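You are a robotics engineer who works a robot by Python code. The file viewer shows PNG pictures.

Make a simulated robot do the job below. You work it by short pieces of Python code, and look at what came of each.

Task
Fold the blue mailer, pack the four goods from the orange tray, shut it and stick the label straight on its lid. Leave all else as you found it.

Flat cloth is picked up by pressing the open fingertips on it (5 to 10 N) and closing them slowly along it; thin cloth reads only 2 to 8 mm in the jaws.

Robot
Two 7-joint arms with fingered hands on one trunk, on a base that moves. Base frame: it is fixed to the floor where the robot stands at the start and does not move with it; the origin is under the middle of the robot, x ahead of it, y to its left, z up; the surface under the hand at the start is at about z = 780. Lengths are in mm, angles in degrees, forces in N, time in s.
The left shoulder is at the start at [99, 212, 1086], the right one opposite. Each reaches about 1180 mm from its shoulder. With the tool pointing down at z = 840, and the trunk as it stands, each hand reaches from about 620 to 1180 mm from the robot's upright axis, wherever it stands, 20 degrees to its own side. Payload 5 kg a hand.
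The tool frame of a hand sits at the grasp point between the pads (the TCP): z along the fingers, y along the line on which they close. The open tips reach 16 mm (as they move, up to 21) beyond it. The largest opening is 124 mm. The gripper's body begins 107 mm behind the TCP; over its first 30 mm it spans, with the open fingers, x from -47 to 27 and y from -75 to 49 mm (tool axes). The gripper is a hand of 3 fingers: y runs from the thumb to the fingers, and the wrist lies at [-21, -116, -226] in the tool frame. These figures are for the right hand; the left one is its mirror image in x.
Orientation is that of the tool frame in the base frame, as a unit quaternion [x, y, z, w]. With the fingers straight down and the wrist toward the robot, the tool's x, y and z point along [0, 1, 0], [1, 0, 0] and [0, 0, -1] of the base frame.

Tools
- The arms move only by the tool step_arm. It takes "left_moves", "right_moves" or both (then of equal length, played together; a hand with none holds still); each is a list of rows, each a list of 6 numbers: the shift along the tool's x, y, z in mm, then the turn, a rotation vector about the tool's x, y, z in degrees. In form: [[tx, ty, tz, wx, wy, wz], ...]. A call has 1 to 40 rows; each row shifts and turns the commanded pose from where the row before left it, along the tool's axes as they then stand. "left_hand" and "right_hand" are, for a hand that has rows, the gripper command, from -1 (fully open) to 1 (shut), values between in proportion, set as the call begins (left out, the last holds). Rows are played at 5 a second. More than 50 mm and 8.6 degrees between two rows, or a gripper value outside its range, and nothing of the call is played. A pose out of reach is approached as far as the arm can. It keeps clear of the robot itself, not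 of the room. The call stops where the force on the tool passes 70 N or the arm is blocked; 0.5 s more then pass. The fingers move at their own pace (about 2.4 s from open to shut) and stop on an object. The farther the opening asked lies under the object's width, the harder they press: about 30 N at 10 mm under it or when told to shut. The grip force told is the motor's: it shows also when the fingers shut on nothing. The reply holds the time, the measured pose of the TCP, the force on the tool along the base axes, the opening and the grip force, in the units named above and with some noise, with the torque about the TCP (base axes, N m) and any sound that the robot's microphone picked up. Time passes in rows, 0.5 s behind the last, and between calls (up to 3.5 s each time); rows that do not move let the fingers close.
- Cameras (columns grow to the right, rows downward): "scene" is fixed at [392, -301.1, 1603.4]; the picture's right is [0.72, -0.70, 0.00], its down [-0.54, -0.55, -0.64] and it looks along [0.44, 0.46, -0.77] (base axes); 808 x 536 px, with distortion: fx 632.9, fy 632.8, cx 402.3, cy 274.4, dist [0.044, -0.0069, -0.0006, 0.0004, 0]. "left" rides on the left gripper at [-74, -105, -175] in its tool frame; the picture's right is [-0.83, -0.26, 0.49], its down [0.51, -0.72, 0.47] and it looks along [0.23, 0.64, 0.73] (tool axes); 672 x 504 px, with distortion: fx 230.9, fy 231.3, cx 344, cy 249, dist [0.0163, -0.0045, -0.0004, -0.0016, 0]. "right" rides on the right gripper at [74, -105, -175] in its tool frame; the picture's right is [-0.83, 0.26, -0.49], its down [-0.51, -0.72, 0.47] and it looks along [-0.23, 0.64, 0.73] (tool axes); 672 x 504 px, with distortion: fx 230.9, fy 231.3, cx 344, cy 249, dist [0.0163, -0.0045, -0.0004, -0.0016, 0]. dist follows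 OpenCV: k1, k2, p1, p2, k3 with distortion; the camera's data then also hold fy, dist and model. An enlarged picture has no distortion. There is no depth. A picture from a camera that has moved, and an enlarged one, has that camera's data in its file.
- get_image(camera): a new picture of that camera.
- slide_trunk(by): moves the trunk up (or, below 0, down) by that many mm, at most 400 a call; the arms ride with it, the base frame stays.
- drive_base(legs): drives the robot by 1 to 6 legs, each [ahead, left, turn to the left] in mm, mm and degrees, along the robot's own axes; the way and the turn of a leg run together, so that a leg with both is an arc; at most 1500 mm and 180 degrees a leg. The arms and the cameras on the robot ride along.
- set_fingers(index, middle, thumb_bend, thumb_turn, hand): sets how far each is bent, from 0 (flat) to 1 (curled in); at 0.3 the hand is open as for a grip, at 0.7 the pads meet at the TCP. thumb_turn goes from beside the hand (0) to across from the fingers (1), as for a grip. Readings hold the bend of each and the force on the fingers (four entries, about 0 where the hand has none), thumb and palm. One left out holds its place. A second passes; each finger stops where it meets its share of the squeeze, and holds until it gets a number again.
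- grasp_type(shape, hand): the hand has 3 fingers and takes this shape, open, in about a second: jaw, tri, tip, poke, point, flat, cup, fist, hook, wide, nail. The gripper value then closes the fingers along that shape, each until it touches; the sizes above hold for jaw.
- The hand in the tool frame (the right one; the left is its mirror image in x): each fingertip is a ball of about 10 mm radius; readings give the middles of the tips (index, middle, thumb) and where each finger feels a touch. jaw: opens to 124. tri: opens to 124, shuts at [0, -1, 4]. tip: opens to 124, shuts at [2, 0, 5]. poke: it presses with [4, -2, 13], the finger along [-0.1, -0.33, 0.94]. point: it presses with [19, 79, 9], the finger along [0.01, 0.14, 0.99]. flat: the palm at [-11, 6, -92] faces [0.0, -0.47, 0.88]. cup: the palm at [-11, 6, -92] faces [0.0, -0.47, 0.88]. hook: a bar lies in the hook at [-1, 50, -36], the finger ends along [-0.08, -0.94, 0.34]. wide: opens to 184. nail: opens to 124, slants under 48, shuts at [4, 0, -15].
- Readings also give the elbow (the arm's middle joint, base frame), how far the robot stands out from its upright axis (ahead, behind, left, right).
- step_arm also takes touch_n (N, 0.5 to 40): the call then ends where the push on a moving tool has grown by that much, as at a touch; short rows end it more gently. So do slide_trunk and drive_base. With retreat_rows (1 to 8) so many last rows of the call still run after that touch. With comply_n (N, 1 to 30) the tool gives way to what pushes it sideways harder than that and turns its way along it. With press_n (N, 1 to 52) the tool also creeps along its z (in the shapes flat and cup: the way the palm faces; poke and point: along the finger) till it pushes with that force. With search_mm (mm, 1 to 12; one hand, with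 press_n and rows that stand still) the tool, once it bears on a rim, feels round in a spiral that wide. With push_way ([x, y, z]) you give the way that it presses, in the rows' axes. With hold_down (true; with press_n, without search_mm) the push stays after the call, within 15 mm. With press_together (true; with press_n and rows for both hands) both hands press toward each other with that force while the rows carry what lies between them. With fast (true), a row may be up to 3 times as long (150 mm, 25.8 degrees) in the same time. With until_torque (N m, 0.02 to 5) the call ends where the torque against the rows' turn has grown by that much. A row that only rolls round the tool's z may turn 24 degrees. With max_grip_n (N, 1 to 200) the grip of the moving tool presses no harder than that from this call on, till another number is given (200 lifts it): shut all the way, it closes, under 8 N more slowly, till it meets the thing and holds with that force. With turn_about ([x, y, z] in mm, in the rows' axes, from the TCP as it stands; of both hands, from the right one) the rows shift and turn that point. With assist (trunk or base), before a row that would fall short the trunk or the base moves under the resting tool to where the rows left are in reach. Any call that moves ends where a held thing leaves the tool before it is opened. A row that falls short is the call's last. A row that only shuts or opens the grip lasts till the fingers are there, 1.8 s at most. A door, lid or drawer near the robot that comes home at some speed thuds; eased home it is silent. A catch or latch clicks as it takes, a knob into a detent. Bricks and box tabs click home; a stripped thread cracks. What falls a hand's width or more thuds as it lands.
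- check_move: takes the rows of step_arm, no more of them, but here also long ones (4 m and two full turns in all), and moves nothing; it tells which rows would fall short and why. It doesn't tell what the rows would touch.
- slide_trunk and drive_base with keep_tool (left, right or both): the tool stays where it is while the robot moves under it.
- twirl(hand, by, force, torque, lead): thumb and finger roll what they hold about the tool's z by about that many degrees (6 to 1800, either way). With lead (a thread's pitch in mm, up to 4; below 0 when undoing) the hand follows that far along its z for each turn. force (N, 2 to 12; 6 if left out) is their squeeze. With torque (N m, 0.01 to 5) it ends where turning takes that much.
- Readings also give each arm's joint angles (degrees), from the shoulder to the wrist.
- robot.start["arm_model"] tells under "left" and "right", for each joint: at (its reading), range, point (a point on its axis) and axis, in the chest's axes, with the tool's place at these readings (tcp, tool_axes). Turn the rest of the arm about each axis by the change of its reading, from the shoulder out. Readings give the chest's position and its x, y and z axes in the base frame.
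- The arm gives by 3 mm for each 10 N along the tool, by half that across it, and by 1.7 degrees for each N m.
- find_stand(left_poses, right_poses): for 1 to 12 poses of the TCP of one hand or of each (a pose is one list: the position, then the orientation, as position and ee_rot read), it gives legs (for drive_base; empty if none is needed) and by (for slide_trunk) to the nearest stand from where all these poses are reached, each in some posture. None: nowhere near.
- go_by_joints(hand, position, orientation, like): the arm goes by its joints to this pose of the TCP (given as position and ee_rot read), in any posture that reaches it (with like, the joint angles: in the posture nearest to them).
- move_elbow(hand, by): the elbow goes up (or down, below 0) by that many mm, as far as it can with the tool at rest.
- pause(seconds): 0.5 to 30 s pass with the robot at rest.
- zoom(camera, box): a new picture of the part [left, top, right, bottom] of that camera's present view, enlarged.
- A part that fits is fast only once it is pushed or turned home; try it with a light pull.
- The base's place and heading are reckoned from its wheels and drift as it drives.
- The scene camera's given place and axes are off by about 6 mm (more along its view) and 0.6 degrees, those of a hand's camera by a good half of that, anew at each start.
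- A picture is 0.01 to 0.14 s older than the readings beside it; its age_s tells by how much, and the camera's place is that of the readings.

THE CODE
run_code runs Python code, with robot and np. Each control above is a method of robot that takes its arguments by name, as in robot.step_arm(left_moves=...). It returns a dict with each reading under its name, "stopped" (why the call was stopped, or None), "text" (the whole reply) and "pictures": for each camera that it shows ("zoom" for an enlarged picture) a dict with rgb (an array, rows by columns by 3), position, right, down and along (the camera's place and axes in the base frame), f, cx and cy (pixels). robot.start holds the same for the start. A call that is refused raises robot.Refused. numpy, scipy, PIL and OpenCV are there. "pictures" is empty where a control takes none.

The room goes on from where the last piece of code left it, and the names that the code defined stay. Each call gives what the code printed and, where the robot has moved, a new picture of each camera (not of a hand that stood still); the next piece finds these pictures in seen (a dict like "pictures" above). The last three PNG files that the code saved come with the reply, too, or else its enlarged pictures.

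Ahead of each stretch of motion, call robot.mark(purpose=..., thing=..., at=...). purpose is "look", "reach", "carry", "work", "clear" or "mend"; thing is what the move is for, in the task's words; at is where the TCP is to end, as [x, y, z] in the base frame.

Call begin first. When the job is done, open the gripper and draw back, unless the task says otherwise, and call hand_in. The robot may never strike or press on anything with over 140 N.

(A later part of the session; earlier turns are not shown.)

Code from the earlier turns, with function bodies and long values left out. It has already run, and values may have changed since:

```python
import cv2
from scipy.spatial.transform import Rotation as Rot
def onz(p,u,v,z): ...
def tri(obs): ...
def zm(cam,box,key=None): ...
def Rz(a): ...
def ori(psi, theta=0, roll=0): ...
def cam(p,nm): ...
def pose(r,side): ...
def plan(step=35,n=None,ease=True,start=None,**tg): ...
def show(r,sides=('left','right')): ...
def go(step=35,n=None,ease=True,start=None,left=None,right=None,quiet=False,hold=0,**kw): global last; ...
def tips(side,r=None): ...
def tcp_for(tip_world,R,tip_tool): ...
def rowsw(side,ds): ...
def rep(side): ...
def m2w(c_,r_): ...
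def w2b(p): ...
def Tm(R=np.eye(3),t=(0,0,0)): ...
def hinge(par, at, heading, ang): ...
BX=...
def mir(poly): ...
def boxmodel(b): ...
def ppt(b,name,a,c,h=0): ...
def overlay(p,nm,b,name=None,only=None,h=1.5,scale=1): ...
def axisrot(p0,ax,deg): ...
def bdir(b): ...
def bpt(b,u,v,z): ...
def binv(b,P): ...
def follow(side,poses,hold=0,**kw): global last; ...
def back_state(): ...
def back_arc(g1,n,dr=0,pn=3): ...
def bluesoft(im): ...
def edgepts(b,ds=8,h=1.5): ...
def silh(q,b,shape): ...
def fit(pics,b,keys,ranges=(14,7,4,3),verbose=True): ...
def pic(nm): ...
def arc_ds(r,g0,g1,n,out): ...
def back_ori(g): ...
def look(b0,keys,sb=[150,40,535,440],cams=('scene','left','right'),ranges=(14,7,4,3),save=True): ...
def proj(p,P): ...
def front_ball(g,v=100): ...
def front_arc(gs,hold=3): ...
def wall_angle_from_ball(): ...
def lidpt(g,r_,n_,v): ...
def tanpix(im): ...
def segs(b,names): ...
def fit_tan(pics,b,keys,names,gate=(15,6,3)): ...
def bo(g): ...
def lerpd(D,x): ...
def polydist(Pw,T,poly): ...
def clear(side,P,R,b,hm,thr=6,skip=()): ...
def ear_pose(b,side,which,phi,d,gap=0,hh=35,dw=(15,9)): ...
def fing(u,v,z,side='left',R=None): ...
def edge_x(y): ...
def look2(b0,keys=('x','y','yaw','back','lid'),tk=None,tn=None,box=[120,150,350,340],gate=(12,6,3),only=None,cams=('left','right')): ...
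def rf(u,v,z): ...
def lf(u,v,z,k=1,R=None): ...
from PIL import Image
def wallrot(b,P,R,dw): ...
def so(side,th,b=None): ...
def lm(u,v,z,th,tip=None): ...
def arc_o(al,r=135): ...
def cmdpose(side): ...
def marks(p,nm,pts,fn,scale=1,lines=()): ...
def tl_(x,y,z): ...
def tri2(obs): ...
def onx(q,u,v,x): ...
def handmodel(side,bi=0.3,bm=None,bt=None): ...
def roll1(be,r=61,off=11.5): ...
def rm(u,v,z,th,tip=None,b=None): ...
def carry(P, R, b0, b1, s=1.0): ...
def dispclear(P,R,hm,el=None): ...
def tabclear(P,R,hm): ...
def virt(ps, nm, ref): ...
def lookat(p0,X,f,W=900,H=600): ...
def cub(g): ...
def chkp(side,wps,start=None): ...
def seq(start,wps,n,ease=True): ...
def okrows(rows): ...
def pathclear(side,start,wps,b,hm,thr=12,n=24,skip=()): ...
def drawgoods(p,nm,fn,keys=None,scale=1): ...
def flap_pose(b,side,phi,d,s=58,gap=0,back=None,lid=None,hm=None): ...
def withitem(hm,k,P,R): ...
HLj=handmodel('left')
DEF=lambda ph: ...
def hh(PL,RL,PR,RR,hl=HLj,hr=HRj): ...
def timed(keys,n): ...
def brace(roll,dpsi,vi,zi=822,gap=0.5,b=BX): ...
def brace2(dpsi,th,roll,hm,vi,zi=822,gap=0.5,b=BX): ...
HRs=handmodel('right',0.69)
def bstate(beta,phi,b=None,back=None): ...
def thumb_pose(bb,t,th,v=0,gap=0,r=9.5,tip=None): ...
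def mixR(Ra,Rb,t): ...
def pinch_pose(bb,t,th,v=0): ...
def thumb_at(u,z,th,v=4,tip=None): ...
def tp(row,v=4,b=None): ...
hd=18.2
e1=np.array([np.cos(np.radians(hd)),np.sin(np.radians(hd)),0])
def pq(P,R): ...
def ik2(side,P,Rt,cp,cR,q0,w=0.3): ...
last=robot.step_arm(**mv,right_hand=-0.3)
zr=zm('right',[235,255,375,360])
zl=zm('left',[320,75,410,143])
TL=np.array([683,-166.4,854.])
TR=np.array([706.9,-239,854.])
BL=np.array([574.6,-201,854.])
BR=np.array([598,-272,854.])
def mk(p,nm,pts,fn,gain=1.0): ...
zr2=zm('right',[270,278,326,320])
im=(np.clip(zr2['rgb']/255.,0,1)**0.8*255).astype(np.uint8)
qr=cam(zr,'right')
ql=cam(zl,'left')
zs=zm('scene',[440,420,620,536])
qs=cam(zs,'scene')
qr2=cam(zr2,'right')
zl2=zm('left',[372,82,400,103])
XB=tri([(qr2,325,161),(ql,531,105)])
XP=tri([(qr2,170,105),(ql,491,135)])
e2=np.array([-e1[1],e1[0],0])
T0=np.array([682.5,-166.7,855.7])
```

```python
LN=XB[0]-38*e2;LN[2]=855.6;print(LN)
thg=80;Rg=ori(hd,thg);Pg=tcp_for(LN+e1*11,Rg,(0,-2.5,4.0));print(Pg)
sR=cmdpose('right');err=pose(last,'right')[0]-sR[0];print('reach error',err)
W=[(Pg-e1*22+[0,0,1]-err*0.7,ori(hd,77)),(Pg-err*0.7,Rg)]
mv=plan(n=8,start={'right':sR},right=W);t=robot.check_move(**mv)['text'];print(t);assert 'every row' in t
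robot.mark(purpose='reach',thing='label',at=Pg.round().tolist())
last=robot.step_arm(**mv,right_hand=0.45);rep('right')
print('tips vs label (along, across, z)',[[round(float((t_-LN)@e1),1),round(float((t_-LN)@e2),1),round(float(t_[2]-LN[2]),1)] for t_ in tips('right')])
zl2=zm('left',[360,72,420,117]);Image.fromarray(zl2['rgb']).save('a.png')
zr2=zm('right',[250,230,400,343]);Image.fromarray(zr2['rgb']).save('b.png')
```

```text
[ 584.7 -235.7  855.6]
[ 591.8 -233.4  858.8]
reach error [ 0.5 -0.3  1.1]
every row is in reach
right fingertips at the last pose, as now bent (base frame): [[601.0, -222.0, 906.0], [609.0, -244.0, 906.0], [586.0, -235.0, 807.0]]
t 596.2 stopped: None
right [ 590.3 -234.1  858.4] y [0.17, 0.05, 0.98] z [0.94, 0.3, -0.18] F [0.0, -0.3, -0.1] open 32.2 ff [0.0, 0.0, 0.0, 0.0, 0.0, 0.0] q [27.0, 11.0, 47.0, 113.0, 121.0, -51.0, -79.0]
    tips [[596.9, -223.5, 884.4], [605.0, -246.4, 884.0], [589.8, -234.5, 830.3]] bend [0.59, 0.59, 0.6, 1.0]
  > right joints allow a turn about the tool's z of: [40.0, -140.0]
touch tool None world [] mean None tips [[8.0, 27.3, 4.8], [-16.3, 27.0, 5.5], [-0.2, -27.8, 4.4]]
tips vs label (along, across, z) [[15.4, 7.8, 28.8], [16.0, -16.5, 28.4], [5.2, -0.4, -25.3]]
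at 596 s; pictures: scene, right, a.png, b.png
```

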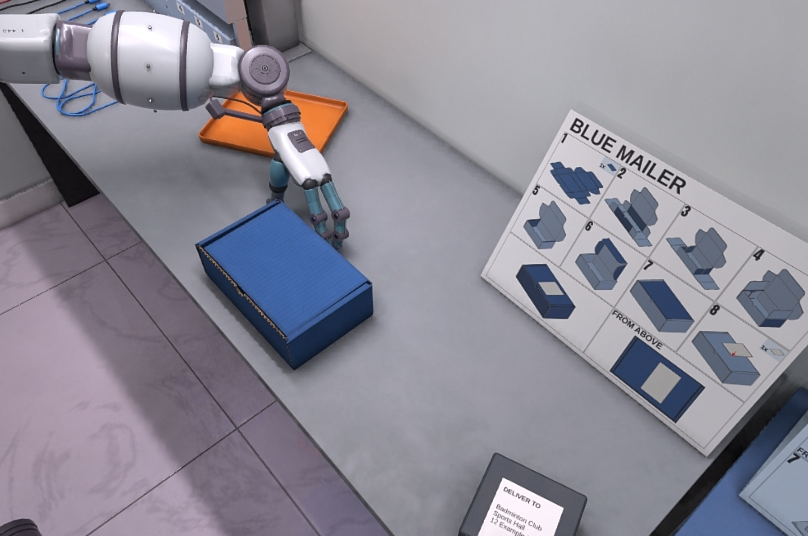

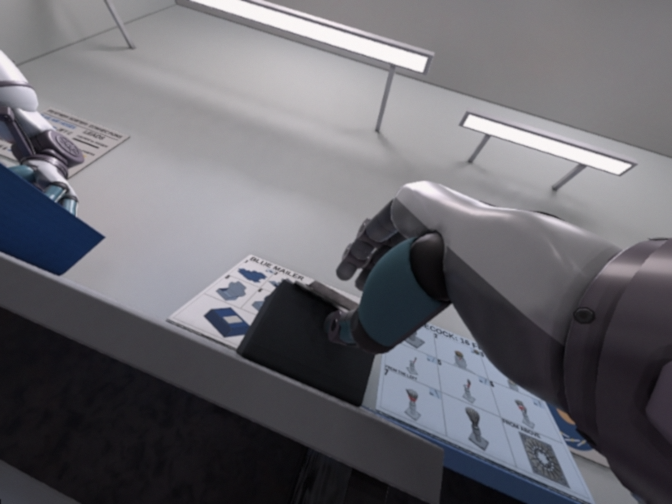

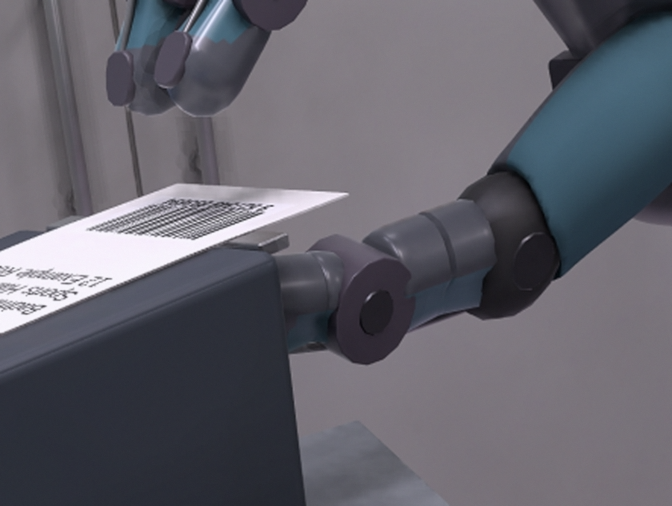

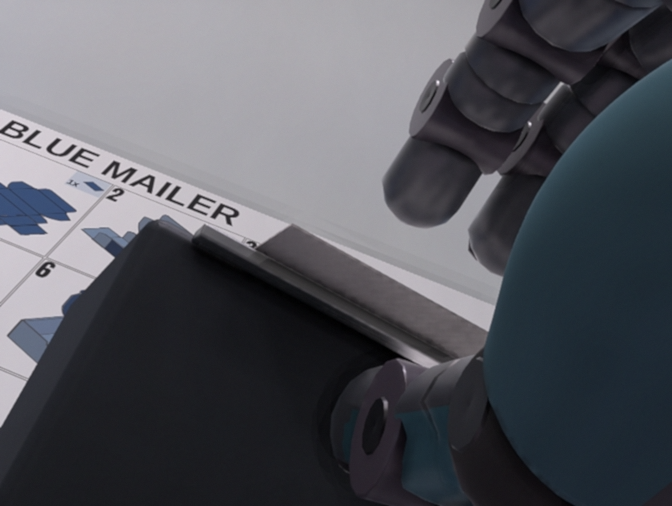

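```python
X=tri([(cam(zr2,'right'),294,224),(cam(zl2,'left'),349,193)]);print(X,X[0]-XB[0])
assert np.linalg.norm(X[0]-XB[0])<4
d=Rg.T@(e1*2.2)
robot.mark(purpose='reach',thing='label',at=(pose(last,'right')[0]+e1*2.2).round().tolist())
last=robot.step_arm(right_moves=[np.r_[d/2,0,0,0].tolist()]*2+[[0]*6]*9,right_hand=1,max_grip_n=30);rep('right')
print('tips vs label (along, across, z)',[[round(float((t_-LN)@e1),1),round(float((t_-LN)@e2),1),round(float(t_[2]-LN[2]),1)] for t_ in tips('right')])
zl2=zm('left',[330,72,420,140]);Image.fromarray(zl2['rgb']).save('a.png')
zr2=zm('right',[250,230,400,343]);Image.fromarray(zr2['rgb']).save('b.png')
```

```text
(array([ 572.3, -200.7,  855.4]), [array([-1.2,  2.3]), array([ 0.4, -2.5])]) [-0.5 -1.1 -0.4]
t 598.6 stopped: None
right [ 593.5 -234.8  859.9] y [0.17, 0.05, 0.98] z [0.94, 0.31, -0.17] F [3.5, -2.8, 1.4] open 0.0 ff [21.8, 8.6, 0.0, 0.0, 28.0, 0.0] q [27.0, 12.0, 46.0, 113.0, 121.0, -51.0, -79.0]
    tips [[596.2, -222.6, 866.6], [604.2, -248.3, 867.2], [594.8, -234.1, 852.7]] bend [0.7, 0.7, 0.7, 1.0]
  > right joints allow a turn about the tool's z of: [40.0, -140.0]
touch tool [[11.2, 0.3, 6.3], [-17.4, 1.5, 4.0], [0.6, 1.1, 3.1]] world [[595.9, -222.2, 859.1], [602.9, -250.0, 860.6], [596.4, -233.2, 860.4]] mean [0.93, -0.69, 0.67] tips [[10.8, 7.7, 5.1], [-16.2, 8.3, 4.6], [0.2, -6.8, 2.7]]
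tips vs label (along, across, z) [[15.0, 8.9, 11.0], [14.6, -18.1, 11.6], [10.1, -1.6, -2.9]]
at 599 s; pictures: scene, right, a.png, b.png
```

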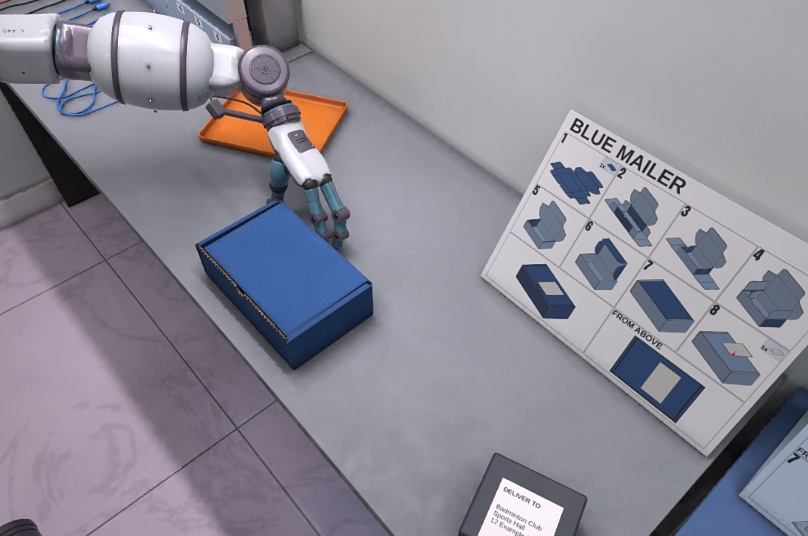

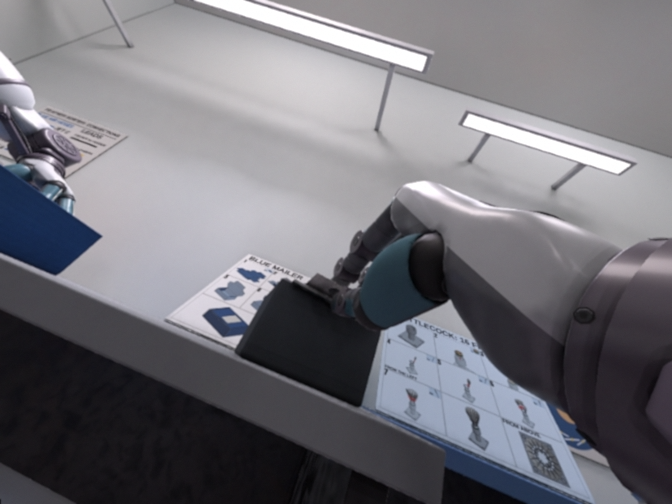

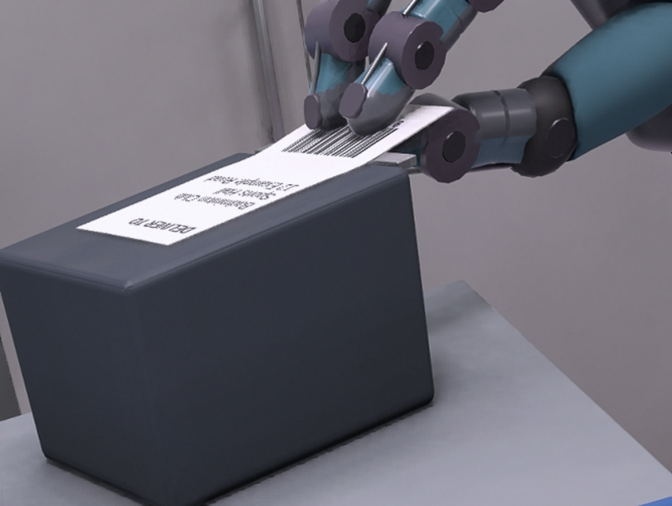

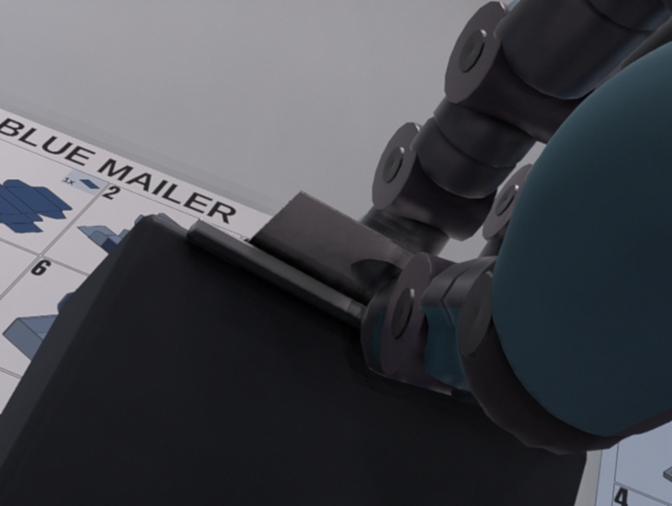

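```python
sR=cmdpose('right');pc=sR[0]+sR[1]@np.array([0,0.5,4])
W=[]
for a_,h_,th in ((1.5,7,79),(5,19,76),(11.5,36,72),(19,54,68),(26,72,66),(29,95,66)):
    R=ori(hd,th);W.append((tcp_for(pc+e1*a_+[0,0,h_],R,(0,0.5,4)),R))
print(chkp('right',W,start=sR))
robot.mark(purpose='carry',thing='label (peel it off the dispenser)',at=W[-1][0].round().tolist())
go(right=W,step=7,ease=False,touch_n=9,start={'right':sR},quiet=True);rep('right')
zl2=zm('left',[310,40,440,138]);Image.fromarray(zl2['rgb']).save('a.png')
zr2=zm('right',[230,220,430,370]);Image.fromarray(zr2['rgb']).save('b.png')
zs2=zm('scene',[420,400,624,536]);Image.fromarray(zs2['rgb']).save('c.png')
```

```text
6 rows: every row is in reach
t 603.1 stopped: None
right [ 621.8 -224.8  953.5] y [0.38, 0.13, 0.92] z [0.87, 0.28, -0.4] F [-1.6, 0.1, -0.8] open 0.0 ff [19.6, 12.3, 0.1, 0.0, 29.7, 0.0] q [20.0, 33.0, 42.0, 122.0, 104.0, -34.0, -48.0]
    tips [[625.9, -213.2, 958.1], [634.0, -236.8, 959.6], [621.5, -224.7, 946.2]] bend [0.7, 0.7, 0.7, 1.0]
  > right joints allow a turn about the tool's z of: [10.0, -180.0]
touch tool [[9.4, -0.4, 3.9], [-12.5, 1.8, 3.5], [0.8, 1.5, 3.8]] world [[622.1, -214.8, 951.5], [629.4, -235.4, 953.8], [625.4, -222.8, 953.3]] mean None tips [[9.7, 7.3, 5.0], [-15.2, 8.7, 4.7], [0.2, -6.8, 2.7]]
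at 603 s; pictures: scene, right, a.png, b.png, c.png
```

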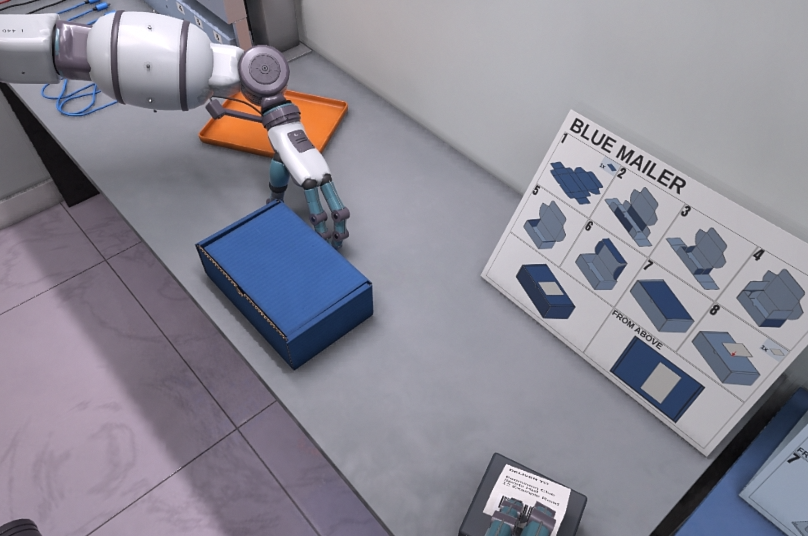

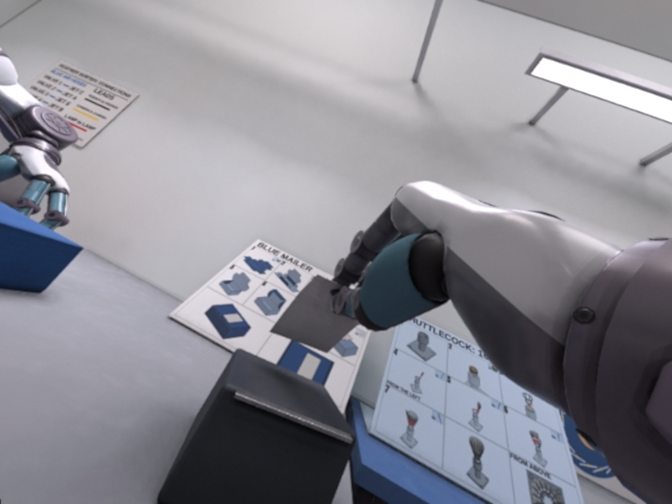

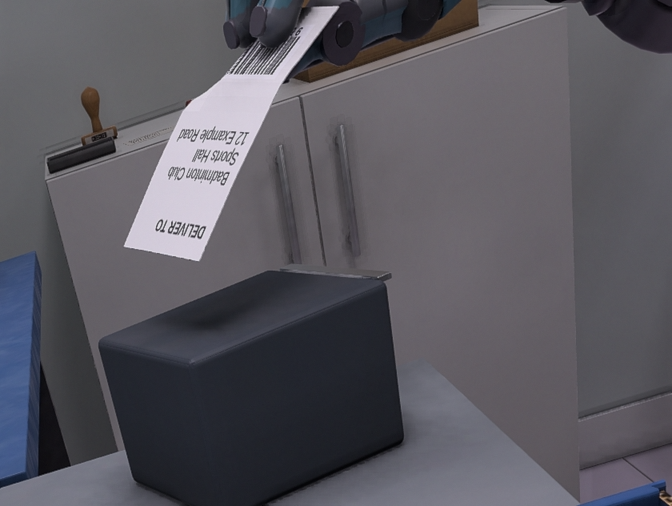

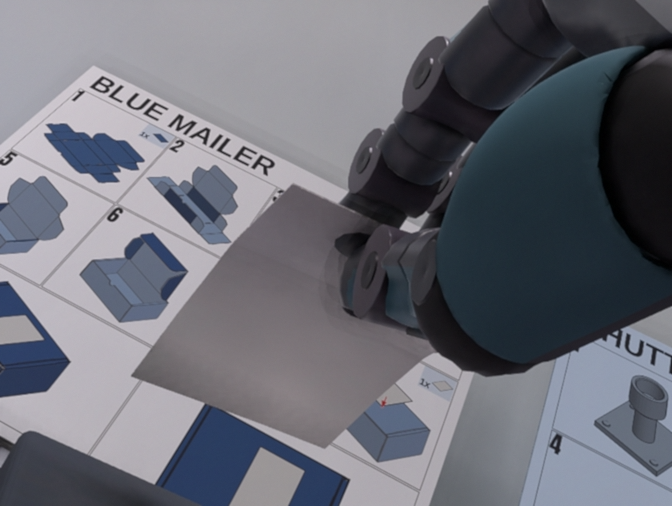

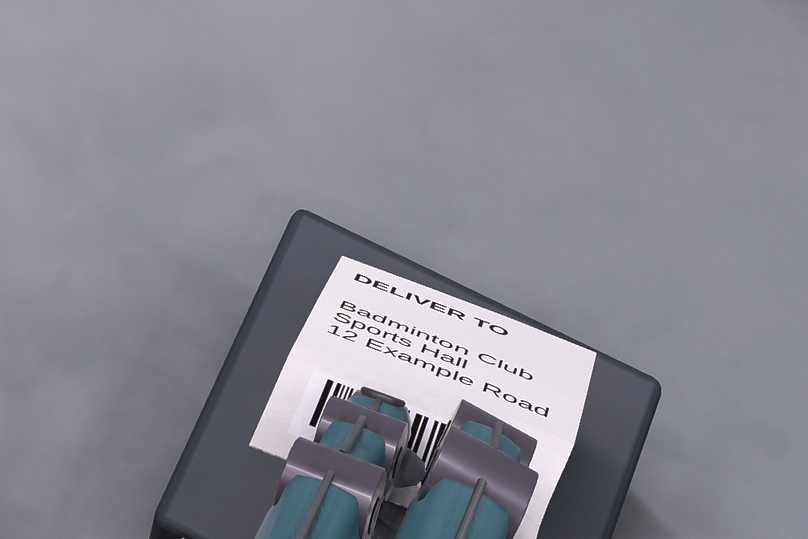

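```python
qL_,qR_,qS_=cam(zl2,'left'),cam(zr2,'right'),cam(zs2,'scene')
P,R=pose(last,'right');LC={}
for k,o in {'TL':[(qL_,202,261),(qR_,132,375),(qS_,342,256)],'TR':[(qL_,124,247),(qR_,328,448),(qS_,596,352)],'BL':[(qL_,339,6),(qR_,293,184),(qS_,249,445)]}.items():
    X,res=tri(o);LC[k]=X;print(k,X.round(1),res,'tool',(R.T@(X-P)).round(1))
d=LC['TL']-LC['TR'];print('far edge',np.linalg.norm(d),'normal heading',np.degrees(np.arctan2(d[1],d[0]))-90,'tilt',np.degrees(np.arcsin(d[2]/np.linalg.norm(d))))
d=LC['TL']-LC['BL'];print('left edge',np.linalg.norm(d),'heading',np.degrees(np.arctan2(d[1],d[0])),'pitch',np.degrees(np.arcsin(d[2]/np.linalg.norm(d))))
b3=look2(dict(BX),keys=('x','y','yaw','back','front'),box=[180,170,400,390],only=['lid','back','front','oL','oR'],cams=('left',))
```

```text
TL [ 684.  -164.1  888. ] [array([-3.8, -2.7]), array([-1.8,  2.7]), array([-3.9,  2.7])] tool [ 38.5 -28.5  97.7]
TR [ 712.8 -234.7  893.5] [array([-2.8, -3.1]), array([-2.6,  2.6]), array([-1.6,  3.1])] tool [-37.6 -21.5 100.4]
BL [ 599.8 -192.6  957.2] [array([-2.8, -2.3]), array([-0.4,  3.2]), array([-4.8,  2. ])] tool [ 37.5  -0.8 -11.4]
far edge 76.4277252515085 normal heading 22.20910160387892 tilt -4.191093186321132
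left edge 112.59415650965163 heading 18.6538994672284 pitch -37.92856438223046
{'x': '691.3±0.1', 'y': '289.2±0.2', 'yaw': '-2.1±0.1', 'back': '83.2±0.1', 'front': '93.1±0.2'} n 689 med 0.71
at 603 s; pictures: a.png, b.png
```

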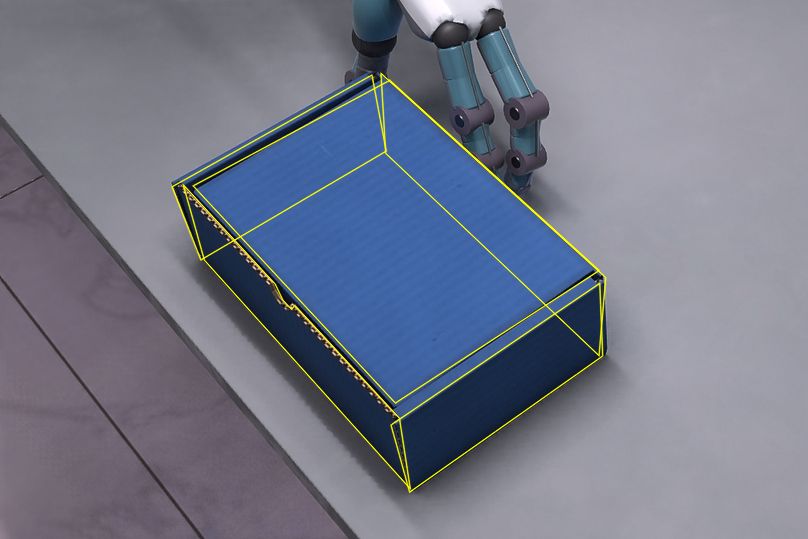

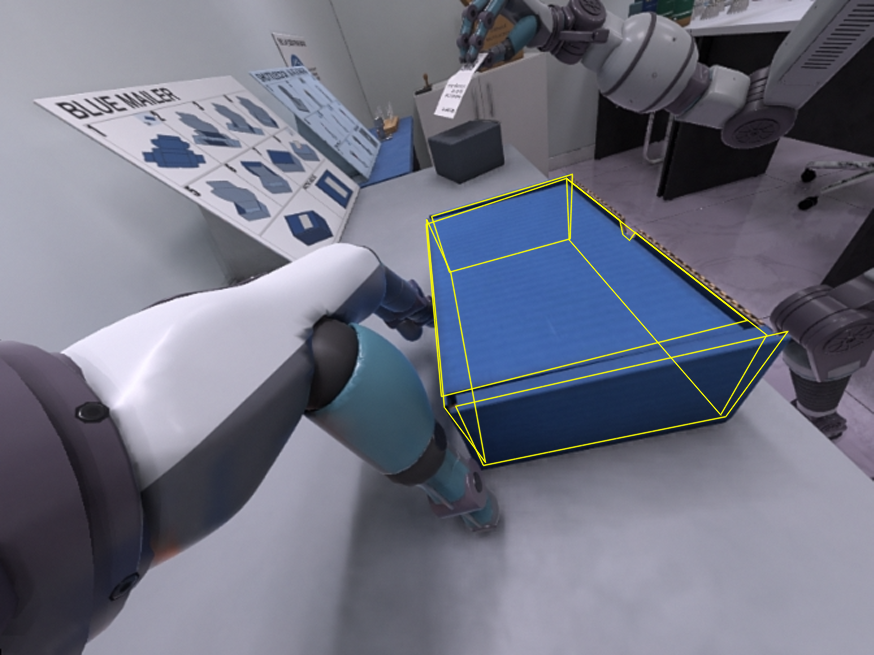

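```python
# sheet picture: label position on the lid
Hs,_=cv2.findHomography(np.array([(245,108),(527,318),(407,466),(140,253)],float),np.array([(78.5,125.5),(78.5,-125.5),(-78.5,-125.5),(-78.5,125.5)],float))
print('sheet label',cv2.perspectiveTransform(np.array([[(346,214),(432,279),(348,388),(265,323)]],float),Hs)[0].round(1))
BX.update(x=692.5,y=289.1,yaw=-2.1,back=84.3,lid=96.2,front=92);yw=BX['yaw'];UU=Rz(yw)[:,0];VV=Rz(yw)[:,1]
Hh=binv(BX,ppt(BX,'lid',0,0));uc=Hh[0]-76.8;print('hinge',Hh,'lid centre u',uc)
P,R=pose(last,'right');LT={k:R.T@(X-P) for k,X in LC.items()}
bt=(LT['TL']-LT['TR']);bt/=np.linalg.norm(bt);ft_=(LT['TL']+LT['TR'])/2
def Rlay(th,bt=bt):
    R=ori(yw,th);a=R@bt;ax=np.cross(a,VV);return Rot.from_rotvec(ax/np.linalg.norm(ax)*np.arcsin(np.linalg.norm(ax))).as_matrix()@R
VL=-20;UF=uc+57
Rh_=Rlay(68);Ph=tcp_for(bpt(BX,UF,VL,857+14),Rh_,ft_);print('hover',binv(BX,Ph))
sR=cmdpose('right');sL=cmdpose('left')
WR=[(np.array([690,-120,975.]),ori(10,66)),(np.array([735,60,975.]),ori(3,66)),(Ph+[10,-50,28],Rh_),(Ph,Rh_)]
PC=np.array([0,1,4.])
Pl=tcp_for(bpt(BX,UF-88.6,VL,896.5),Rlay(45),PC)
for thw in (-3,5,15):
    Rw=ori(yw,thw);Ww=[(Pl,Rlay(45)),(Pl-UU*45+[0,0,10],ori(yw,40)),(tcp_for(bpt(BX,20,-42,910),ori(yw,15),(-3.5,71,16)),ori(yw,15))]+[(tcp_for(bpt(BX,u_,v_,857),Rw,(-3.5,71,16)),Rw) for u_,v_ in ((57,-42),(-45,-42),(-45,0),(57,0))]
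    print(thw,chkp('right',WR+Ww,start=sR))
mt=np.array(last['left_fingertips'][1]);RLt=sL[1]
PLh=tcp_for(bpt(BX,UF-12,VL+55,868+35),RLt,mt);PLt=tcp_for(bpt(BX,UF-12,VL+24,868),RLt,mt)
WL=[(sL[0]+UU*14+[0,8,35],RLt),(sL[0]+UU*5+[0,25,90],RLt),(PLh,RLt)]
print(chkp('left',WL+[(PLt,RLt),(PLt+VV*50,RLt)],start=sL));pathclear('left',sL,WL+[(PLt,RLt)],BX,HLj,thr=10,skip=('base','dL','dR','tuck'))
```

```text
sheet label [[ 57.9  18.4]
 [ 57.7 -58.1]
 [-57.7 -59. ]
 [-58.1  17.4]]
hinge [ 84.2  -0.  856.1] lid centre u 7.448981230772958
hover [-18.  -19.1 931.3]
-3 14 rows: right hand would fall short: row 11, 12, 13, 14 (row 11: joint 2, 6 at its end (1 is at the shoulder); short by 13.0 mm and 6.0 degrees; another posture of the arm reaches the last pose; with assist the robot looks for a place from which the rows are in reach)
5 14 rows: every row is in reach
15 14 rows: every row is in reach
5 rows: every row is in reach
   0 [ 90.  81. 814.] {'back': ('indextip', -2.4), 'lid': ('index1', 2.4)}
   1 [ 94.  83. 822.] {'back': ('indextip', 1.5), 'lid': ('index0', 5.3)}
   2 [ 99.  85. 830.] {'back': ('indextip', 4.8), 'lid': ('index0', 8.4)}
   3 [102.  86. 838.] {'back': ('indextip', 7.1), 'lid': ('indextip', 9.2)}
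   4 [103.  88. 846.] {'back': ('indextip', 8.0), 'lid': ('indextip', 9.4)}
   5 [103.  90. 854.] {'back': ('indextip', 9.6)}
   24 [ 29.  75. 867.] {'lid': ('middletip', 1.6), 'oL': ('thumbtip', 9.2)}
at 603 s; pictures: scene
```

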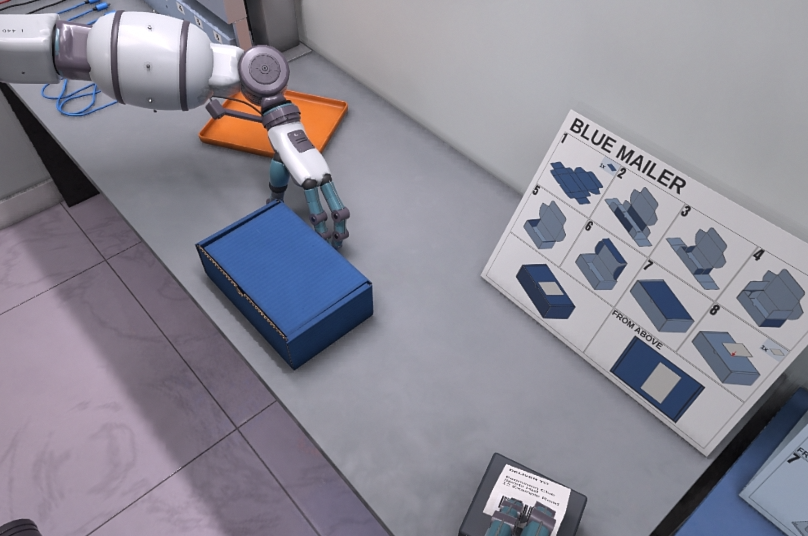

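```python
UF=63.0;Ph=tcp_for(bpt(BX,UF,VL,857+14),Rh_,ft_);WR[-2]=(Ph+[10,-50,28],Rh_);WR[-1]=(Ph,Rh_)
PLh=tcp_for(bpt(BX,UF-12,VL+58,868+35),RLt,mt);WL[-1]=(PLh,RLt)
mv=plan(step=30,start={'right':sR,'left':sL},right=WR,left=WL);t=robot.check_move(**mv)['text'];print(len(mv['left_moves']),t);assert 'every row' in t
robot.mark(purpose='carry',thing='label',at=Ph.round().tolist())
last=robot.step_arm(**mv);show(last);print(last['right_elbow'])
zs2=zm('scene',[190,170,400,310]);Image.fromarray(zs2['rgb']).save('a.png')
zl2=zm('left',[280,110,600,350]);Image.fromarray(zl2['rgb']).save('b.png')
zr2=zm('right',[200,220,440,400]);Image.fromarray(zr2['rgb']).save('c.png')
```

```text
18 every row is in reach
left fingertips at the last pose, as now bent (base frame): [[723.0, 325.0, 912.0], [745.0, 325.0, 904.0], [716.0, 466.0, 888.0]]
right fingertips at the last pose, as now bent (base frame): [[680.0, 279.0, 937.0], [678.0, 254.0, 937.0], [672.0, 272.0, 924.0]]
t 607.3 stopped: None
left [724.6 396.3 901.1] y [0.1, -0.98, 0.16] z [-0.3, -0.18, -0.94] F [0.1, 0.2, -0.5] open 123.9 ff [0.0, 0.0, 0.0, 0.0, 0.0, 0.1] q [-44.0, 133.0, 76.0, 90.0, 145.0, -65.0, -52.0]
    tips [[723.3, 325.2, 910.9], [745.0, 324.8, 902.1], [716.9, 467.1, 887.8]] bend [0.3, 0.3, 0.3, 0.97]
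right [672.6 271.2 931. ] y [0.36, -0.1, 0.93] z [0.93, -0.06, -0.37] F [0.0, 0.0, 0.7] open 0.0 ff [18.6, 11.0, 0.0, 0.0, 29.0, 0.0] q [41.0, 3.0, -36.0, 134.0, -61.0, -51.0, 46.0]
    tips [[680.9, 280.2, 935.6], [678.6, 254.9, 936.2], [673.0, 272.5, 924.0]] bend [0.7, 0.7, 0.7, 1.0]
  > left joints allow a turn about the tool's z of: [60.0, -150.0]
  > right joints allow a turn about the tool's z of: [10.0, -330.0]
[168.6, 58.3, 611.9]
at 607 s; pictures: scene, right, left, a.png, b.png, c.png
```

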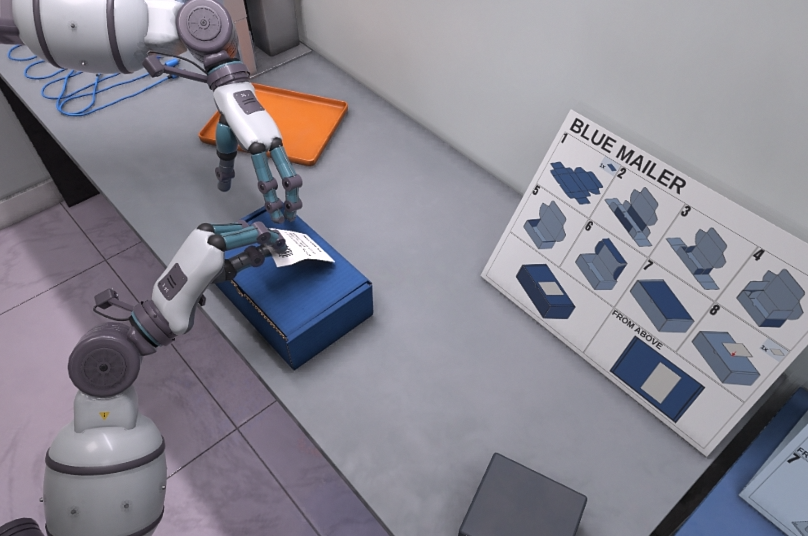

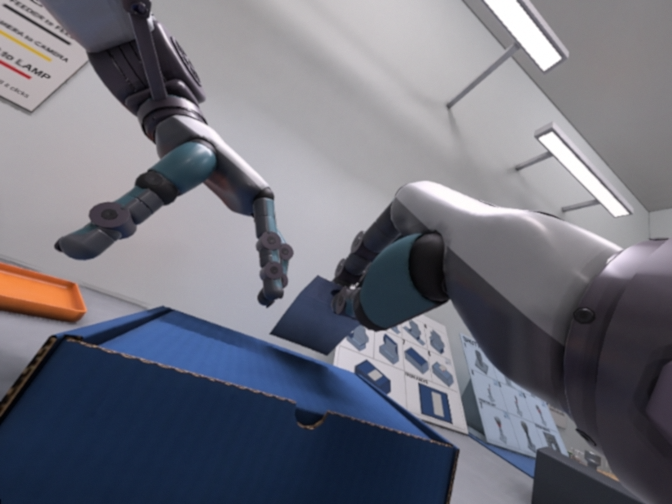

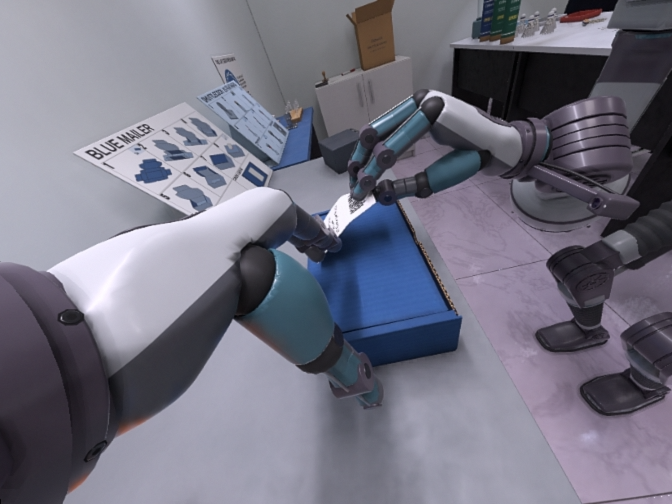

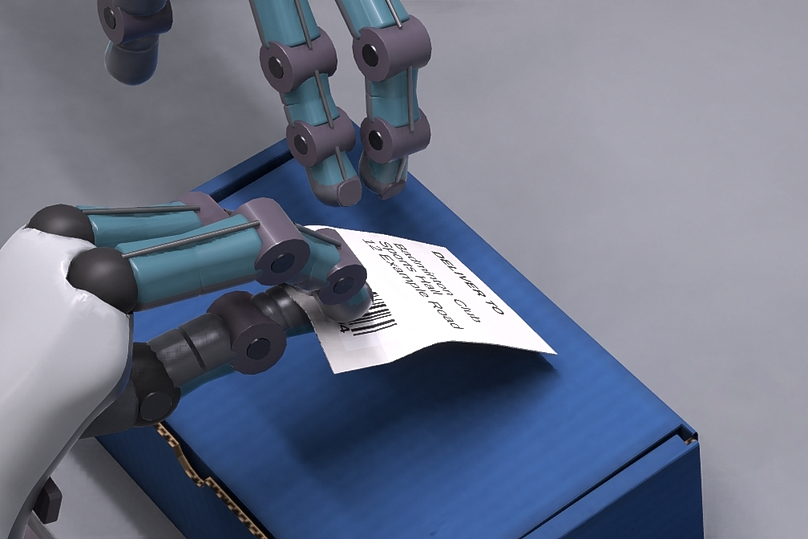

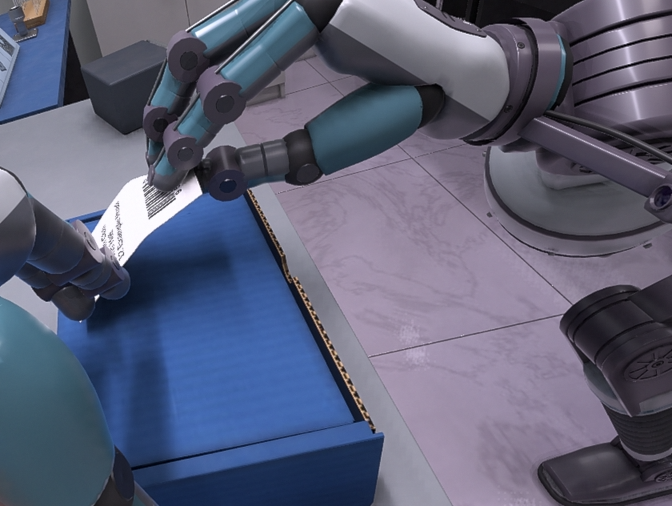

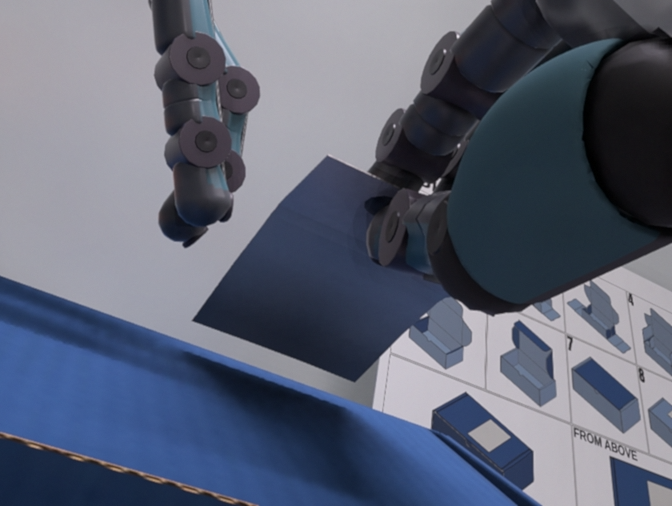

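```python
qL_,qR_,qS_=cam(zl2,'left'),cam(zr2,'right'),cam(zs2,'scene')
P,R=pose(last,'right');LC={}
for k,o in {'TL':[(qR_,192,321),(qS_,445,248)],'TR':[(qR_,356,381),(qS_,557,354)],'BL':[(qL_,203,194),(qR_,327,155)]}.items():
    X,res=tri(o);LC[k]=X;print(k,binv(BX,X).round(1),res,'tool',(R.T@(X-P)).round(1))
d=LC['TL']-LC['TR'];print('far edge',np.linalg.norm(d),'normal heading',np.degrees(np.arctan2(d[1],d[0]))-90,'tilt',np.degrees(np.arcsin(d[2]/np.linalg.norm(d))))
d=LC['TL']-LC['BL'];print('left edge',np.linalg.norm(d),'heading',np.degrees(np.arctan2(d[1],d[0])),'pitch',np.degrees(np.arcsin(d[2]/np.linalg.norm(d))))
a=onz(qS_,358,123,857.5);c=onz(qS_,684,424,857.5);print('hinge',binv(BX,a),binv(BX,c),np.degrees(np.arctan2(*(a-c)[[1,0]]))-90)
for z_ in (925,930,935): print('BR',binv(BX,onz(qS_,334,373,z_)))
zs3=zm('scene',[262,215,352,275]);Image.fromarray(zs3['rgb']).save('a.png')
```

```text
TL [ 61.1  16.8 870.4] [array([0.6, 1.6]), array([-0.5, -1.6])] tool [ 35.8 -29.8  95.9]
TR [ 60.2 -59.4 870.8] [array([0.8, 1.8]), array([-0.3, -2. ])] tool [-40.1 -23.   97.3]
BL [-27.8  18.7 938.4] [array([ 0.1, -1.7]), array([-2.4,  1.5])] tool [ 37.2   0.4 -11.8]
far edge 76.19621542459363 normal heading -2.7304777740060047 tilt -0.3069252976838594
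left edge 111.93141584906206 heading -3.3628508651188005 pitch -37.435153677687154
hinge [ 82.6 112.4 857.5] [  81.  -112.7  857.5] -2.5105936532609405
BR [-32.1 -52.9 925. ]
BR [-34.  -56.8 930. ]
BR [-35.8 -60.8 935. ]
at 607 s; pictures: a.png
```

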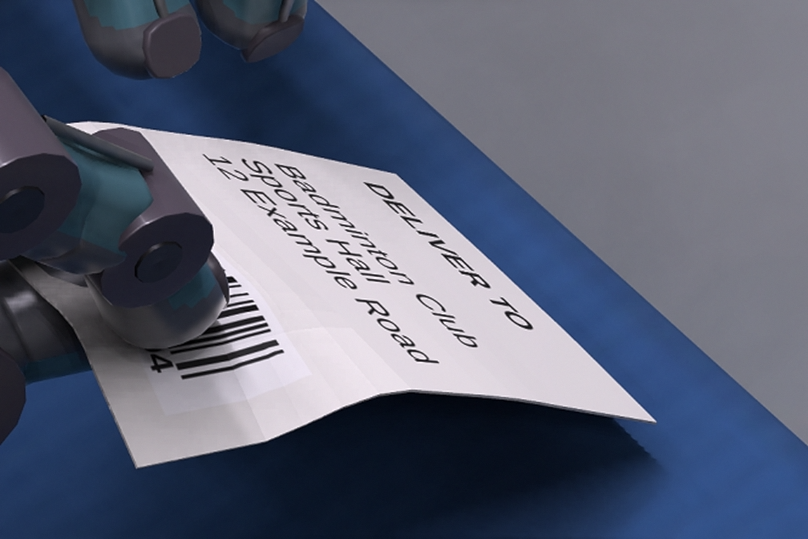

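```python
sR=cmdpose('right');P,R=pose(last,'right');pc=binv(BX,P+R@PC);err=(P+R@PC)-(sR[0]+sR[1]@PC);print(pc,err)
def Rp(dth): return Rot.from_rotvec(VV*np.radians(dth)).as_matrix()@Rz(0.3)@sR[1]
print(Rp(10)[:,2].round(2),sR[1][:,2].round(2))
W=[]
for u_,z_,dth in ((pc[0]+0.5,pc[2]-7,0),(pc[0]+0.3,pc[2]-14,1),(-21,909,5),(-26,901,10)):
    R_=Rp(dth);W.append((tcp_for(bpt(BX,u_,pc[1]+0.6,z_)-err,R_,PC),R_))
print(chkp('right',W,start=sR),clear('right',*W[-1],BX,HRs,thr=20,skip=('tuck','dL','dR')))
robot.mark(purpose='carry',thing='label (lay its far end on the lid)',at=W[-1][0].round().tolist())
go(right=W,n=8,start={'right':sR},quiet=True);rep('right')
zs2=zm('scene',[235,195,375,290]);Image.fromarray(zs2['rgb']).save('a.png')
zl2=zm('left',[290,160,430,265]);Image.fromarray(zl2['rgb']).save('b.png')
zr2=zm('right',[200,220,440,400]);Image.fromarray(zr2['rgb']).save('c.png')
```

```text
[-15.2 -18.8 930.4] [ 0.8  1.2 -0.4]
[ 0.8 -0.1 -0.5] [ 0.9 -0.1 -0.4]
4 rows: every row is in reach {'front': ('thumb1', 16.7), 'lid': ('thumb1', 16.4)}
t 609.2 stopped: None
right [661.2 271.7 904.2] y [0.52, -0.11, 0.85] z [0.85, -0.06, -0.53] F [1.0, -0.1, 0.4] open 0.0 ff [18.6, 11.6, 0.0, 0.0, 29.4, 0.1] q [50.0, 12.0, -44.0, 136.0, -52.0, -71.0, 47.0]
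    tips [[670.2, 280.7, 907.4], [668.4, 256.1, 907.9], [659.8, 273.0, 897.0]] bend [0.7, 0.7, 0.7, 1.0]
  > right joints allow a turn about the tool's z of: [100.0, -340.0]
touch tool [[8.7, 0.1, 3.3], [-13.3, 1.9, 4.1], [1.6, 0.0, 4.2]] world [[665.0, 280.1, 903.1], [664.2, 258.0, 902.8], [664.9, 273.0, 902.1]] mean None tips [[10.1, 6.4, 5.4], [-14.5, 8.6, 5.1], [0.7, -7.0, 2.5]]
at 609 s; pictures: scene, right, a.png, b.png, c.png
```

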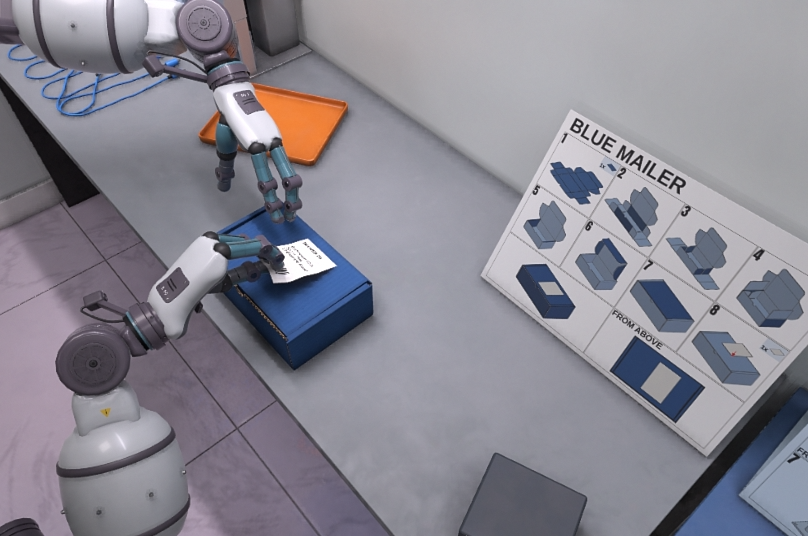

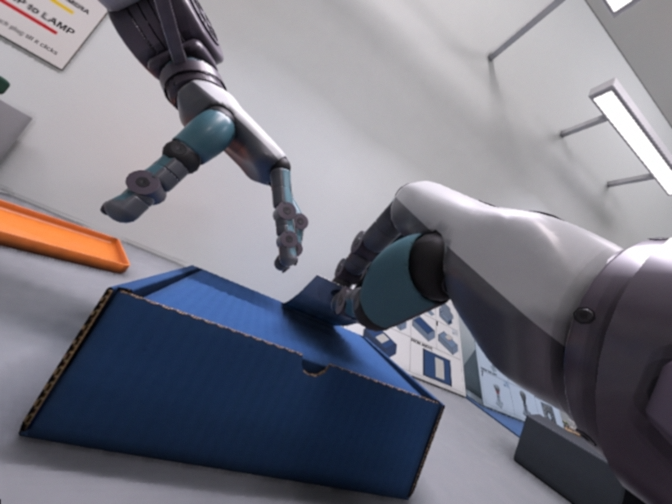

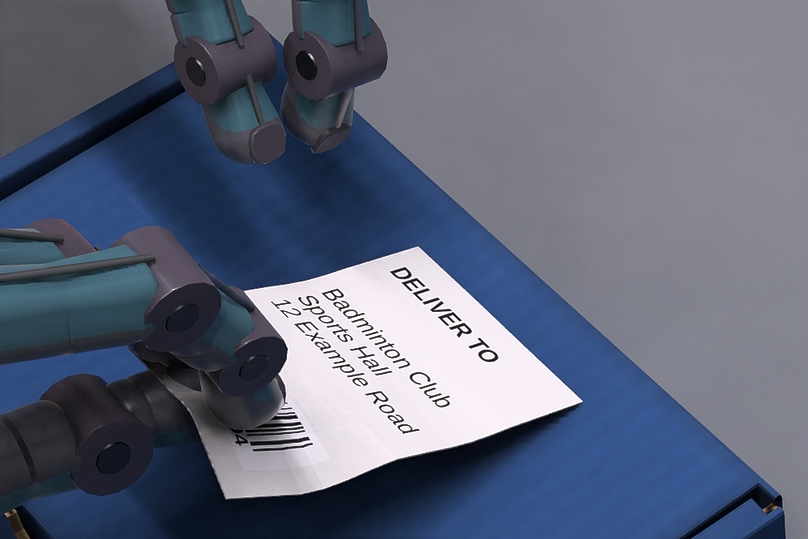

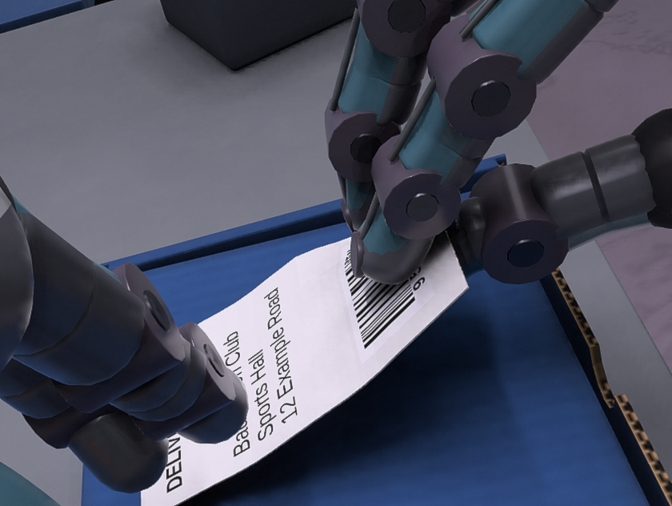

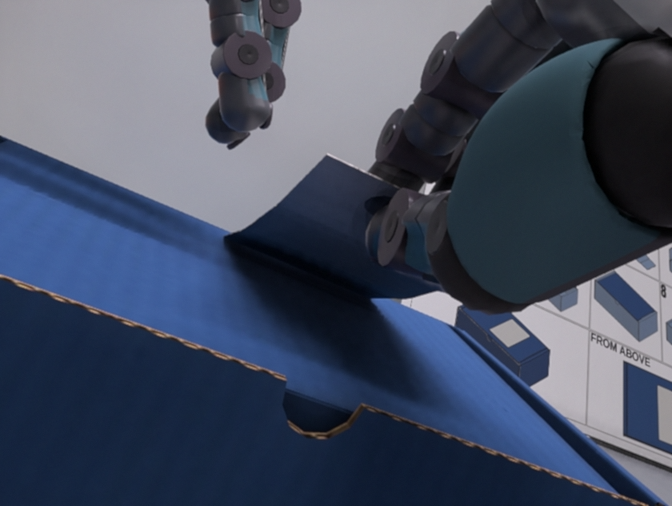

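```python
qS_=cam(zs2,'scene')
A_=onz(qS_,417,247,857.5);B_=onz(qS_,583,402,857.5);a=onz(qS_,275,38,857.5);c=onz(qS_,765,483,857.5)
hdg=lambda p,q:np.degrees(np.arctan2(*(p-q)[[1,0]]))-90
print(binv(BX,A_),binv(BX,B_),np.linalg.norm(A_-B_),hdg(A_,B_),'| hinge',binv(BX,a),binv(BX,c),hdg(a,c))
print([binv(BX,t_).round(1) for t_ in tips('left')])
```

```text
[ 63.1  17.9 857.5] [ 62.8 -58.5 857.5] 76.35614604372256 -2.297414649619128 | hinge [ 81.7 114.1 857.5] [  81.8 -113.2  857.5] -2.0785129396066964
[array([ 29.6,  37.2, 911.3]), array([ 51.3,  37.6, 902.5]), array([ 18. , 178.8, 888.2])]
at 609 s; pictures: none, as the robot has not moved
```

```python
sL=cmdpose('left');tl=tips('left')[1]
tgt=bpt(BX,52,2,872);d=tgt-tl
W=[(sL[0]+d*[0.8,0.8,0.45],sL[1]),(sL[0]+d,sL[1])]
print(chkp('left',W,start=sL),hh(*W[-1],*pose(last,'right'),HLj,HRs));pathclear('left',sL,W,BX,HLj,thr=8,skip=('base','dL','dR','tuck'))
robot.mark(purpose='work',thing='label (tack its far end to the lid)',at=W[-1][0].round().tolist())
go(left=W,n=6,start={'left':sL},quiet=True)
dn=(pose(last,'left')[1].T@np.array([0,0,-1.])).tolist()
last=robot.step_arm(left_moves=[[0]*6]*5,press_n=8,push_way=dn,hold_down=True);rep('left');show(last,('right',))
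zs2=zm('scene',[235,195,375,290]);Image.fromarray(zs2['rgb']).save('a.png')
zr2=zm('right',[200,220,440,400]);Image.fromarray(zr2['rgb']).save('c.png')
```

```text
2 rows: every row is in reach (39, 'index0', 'indextip')
   23 [ 28.  73. 874.] {'oL': ('thumbtip', 7.6)}
   24 [ 28.  72. 872.] {'lid': ('middletip', 6.3), 'oL': ('thumbtip', 6.8)}
t 612.3 stopped: None
left [724.  360.7 865. ] y [0.1, -0.98, 0.18] z [-0.29, -0.2, -0.93] F [-0.6, 1.1, 7.9] open 123.9 ff [0.0, 7.7, 0.1, 0.0, 0.0, 0.0] q [-47.0, 135.0, 76.0, 90.0, 144.0, -60.0, -53.0]
    tips [[722.6, 289.8, 876.2], [744.3, 289.2, 869.7], [716.5, 431.2, 850.2]] bend [0.3, 0.29, 0.3, 0.97]
  > left joints allow a turn about the tool's z of: [40.0, -140.0]
touch tool [None, [21.1, 76.4, 15.2], None] world [[747.4, 283.8, 858.0]] mean [-0.55, 0.65, 4.94] tips [[-7.8, 71.2, 4.2], [14.8, 72.9, 4.1], [0.4, -72.4, 1.8]]
t 612.3 stopped: None
right [661.5 271.7 903.7] y [0.52, -0.11, 0.85] z [0.85, -0.06, -0.53] F [2.0, -0.5, -0.7] open 0.0 ff [18.2, 11.5, 0.0, 0.1, 29.1, 0.0] q [50.0, 12.0, -44.0, 136.0, -52.0, -71.0, 47.0]
    tips [[670.5, 280.7, 906.9], [668.7, 256.1, 907.4], [660.1, 273.0, 896.5]] bend [0.71, 0.7, 0.7, 1.0]
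  > left joints allow a turn about the tool's z of: [40.0, -140.0]
at 612 s; pictures: scene, left, a.png, c.png
```

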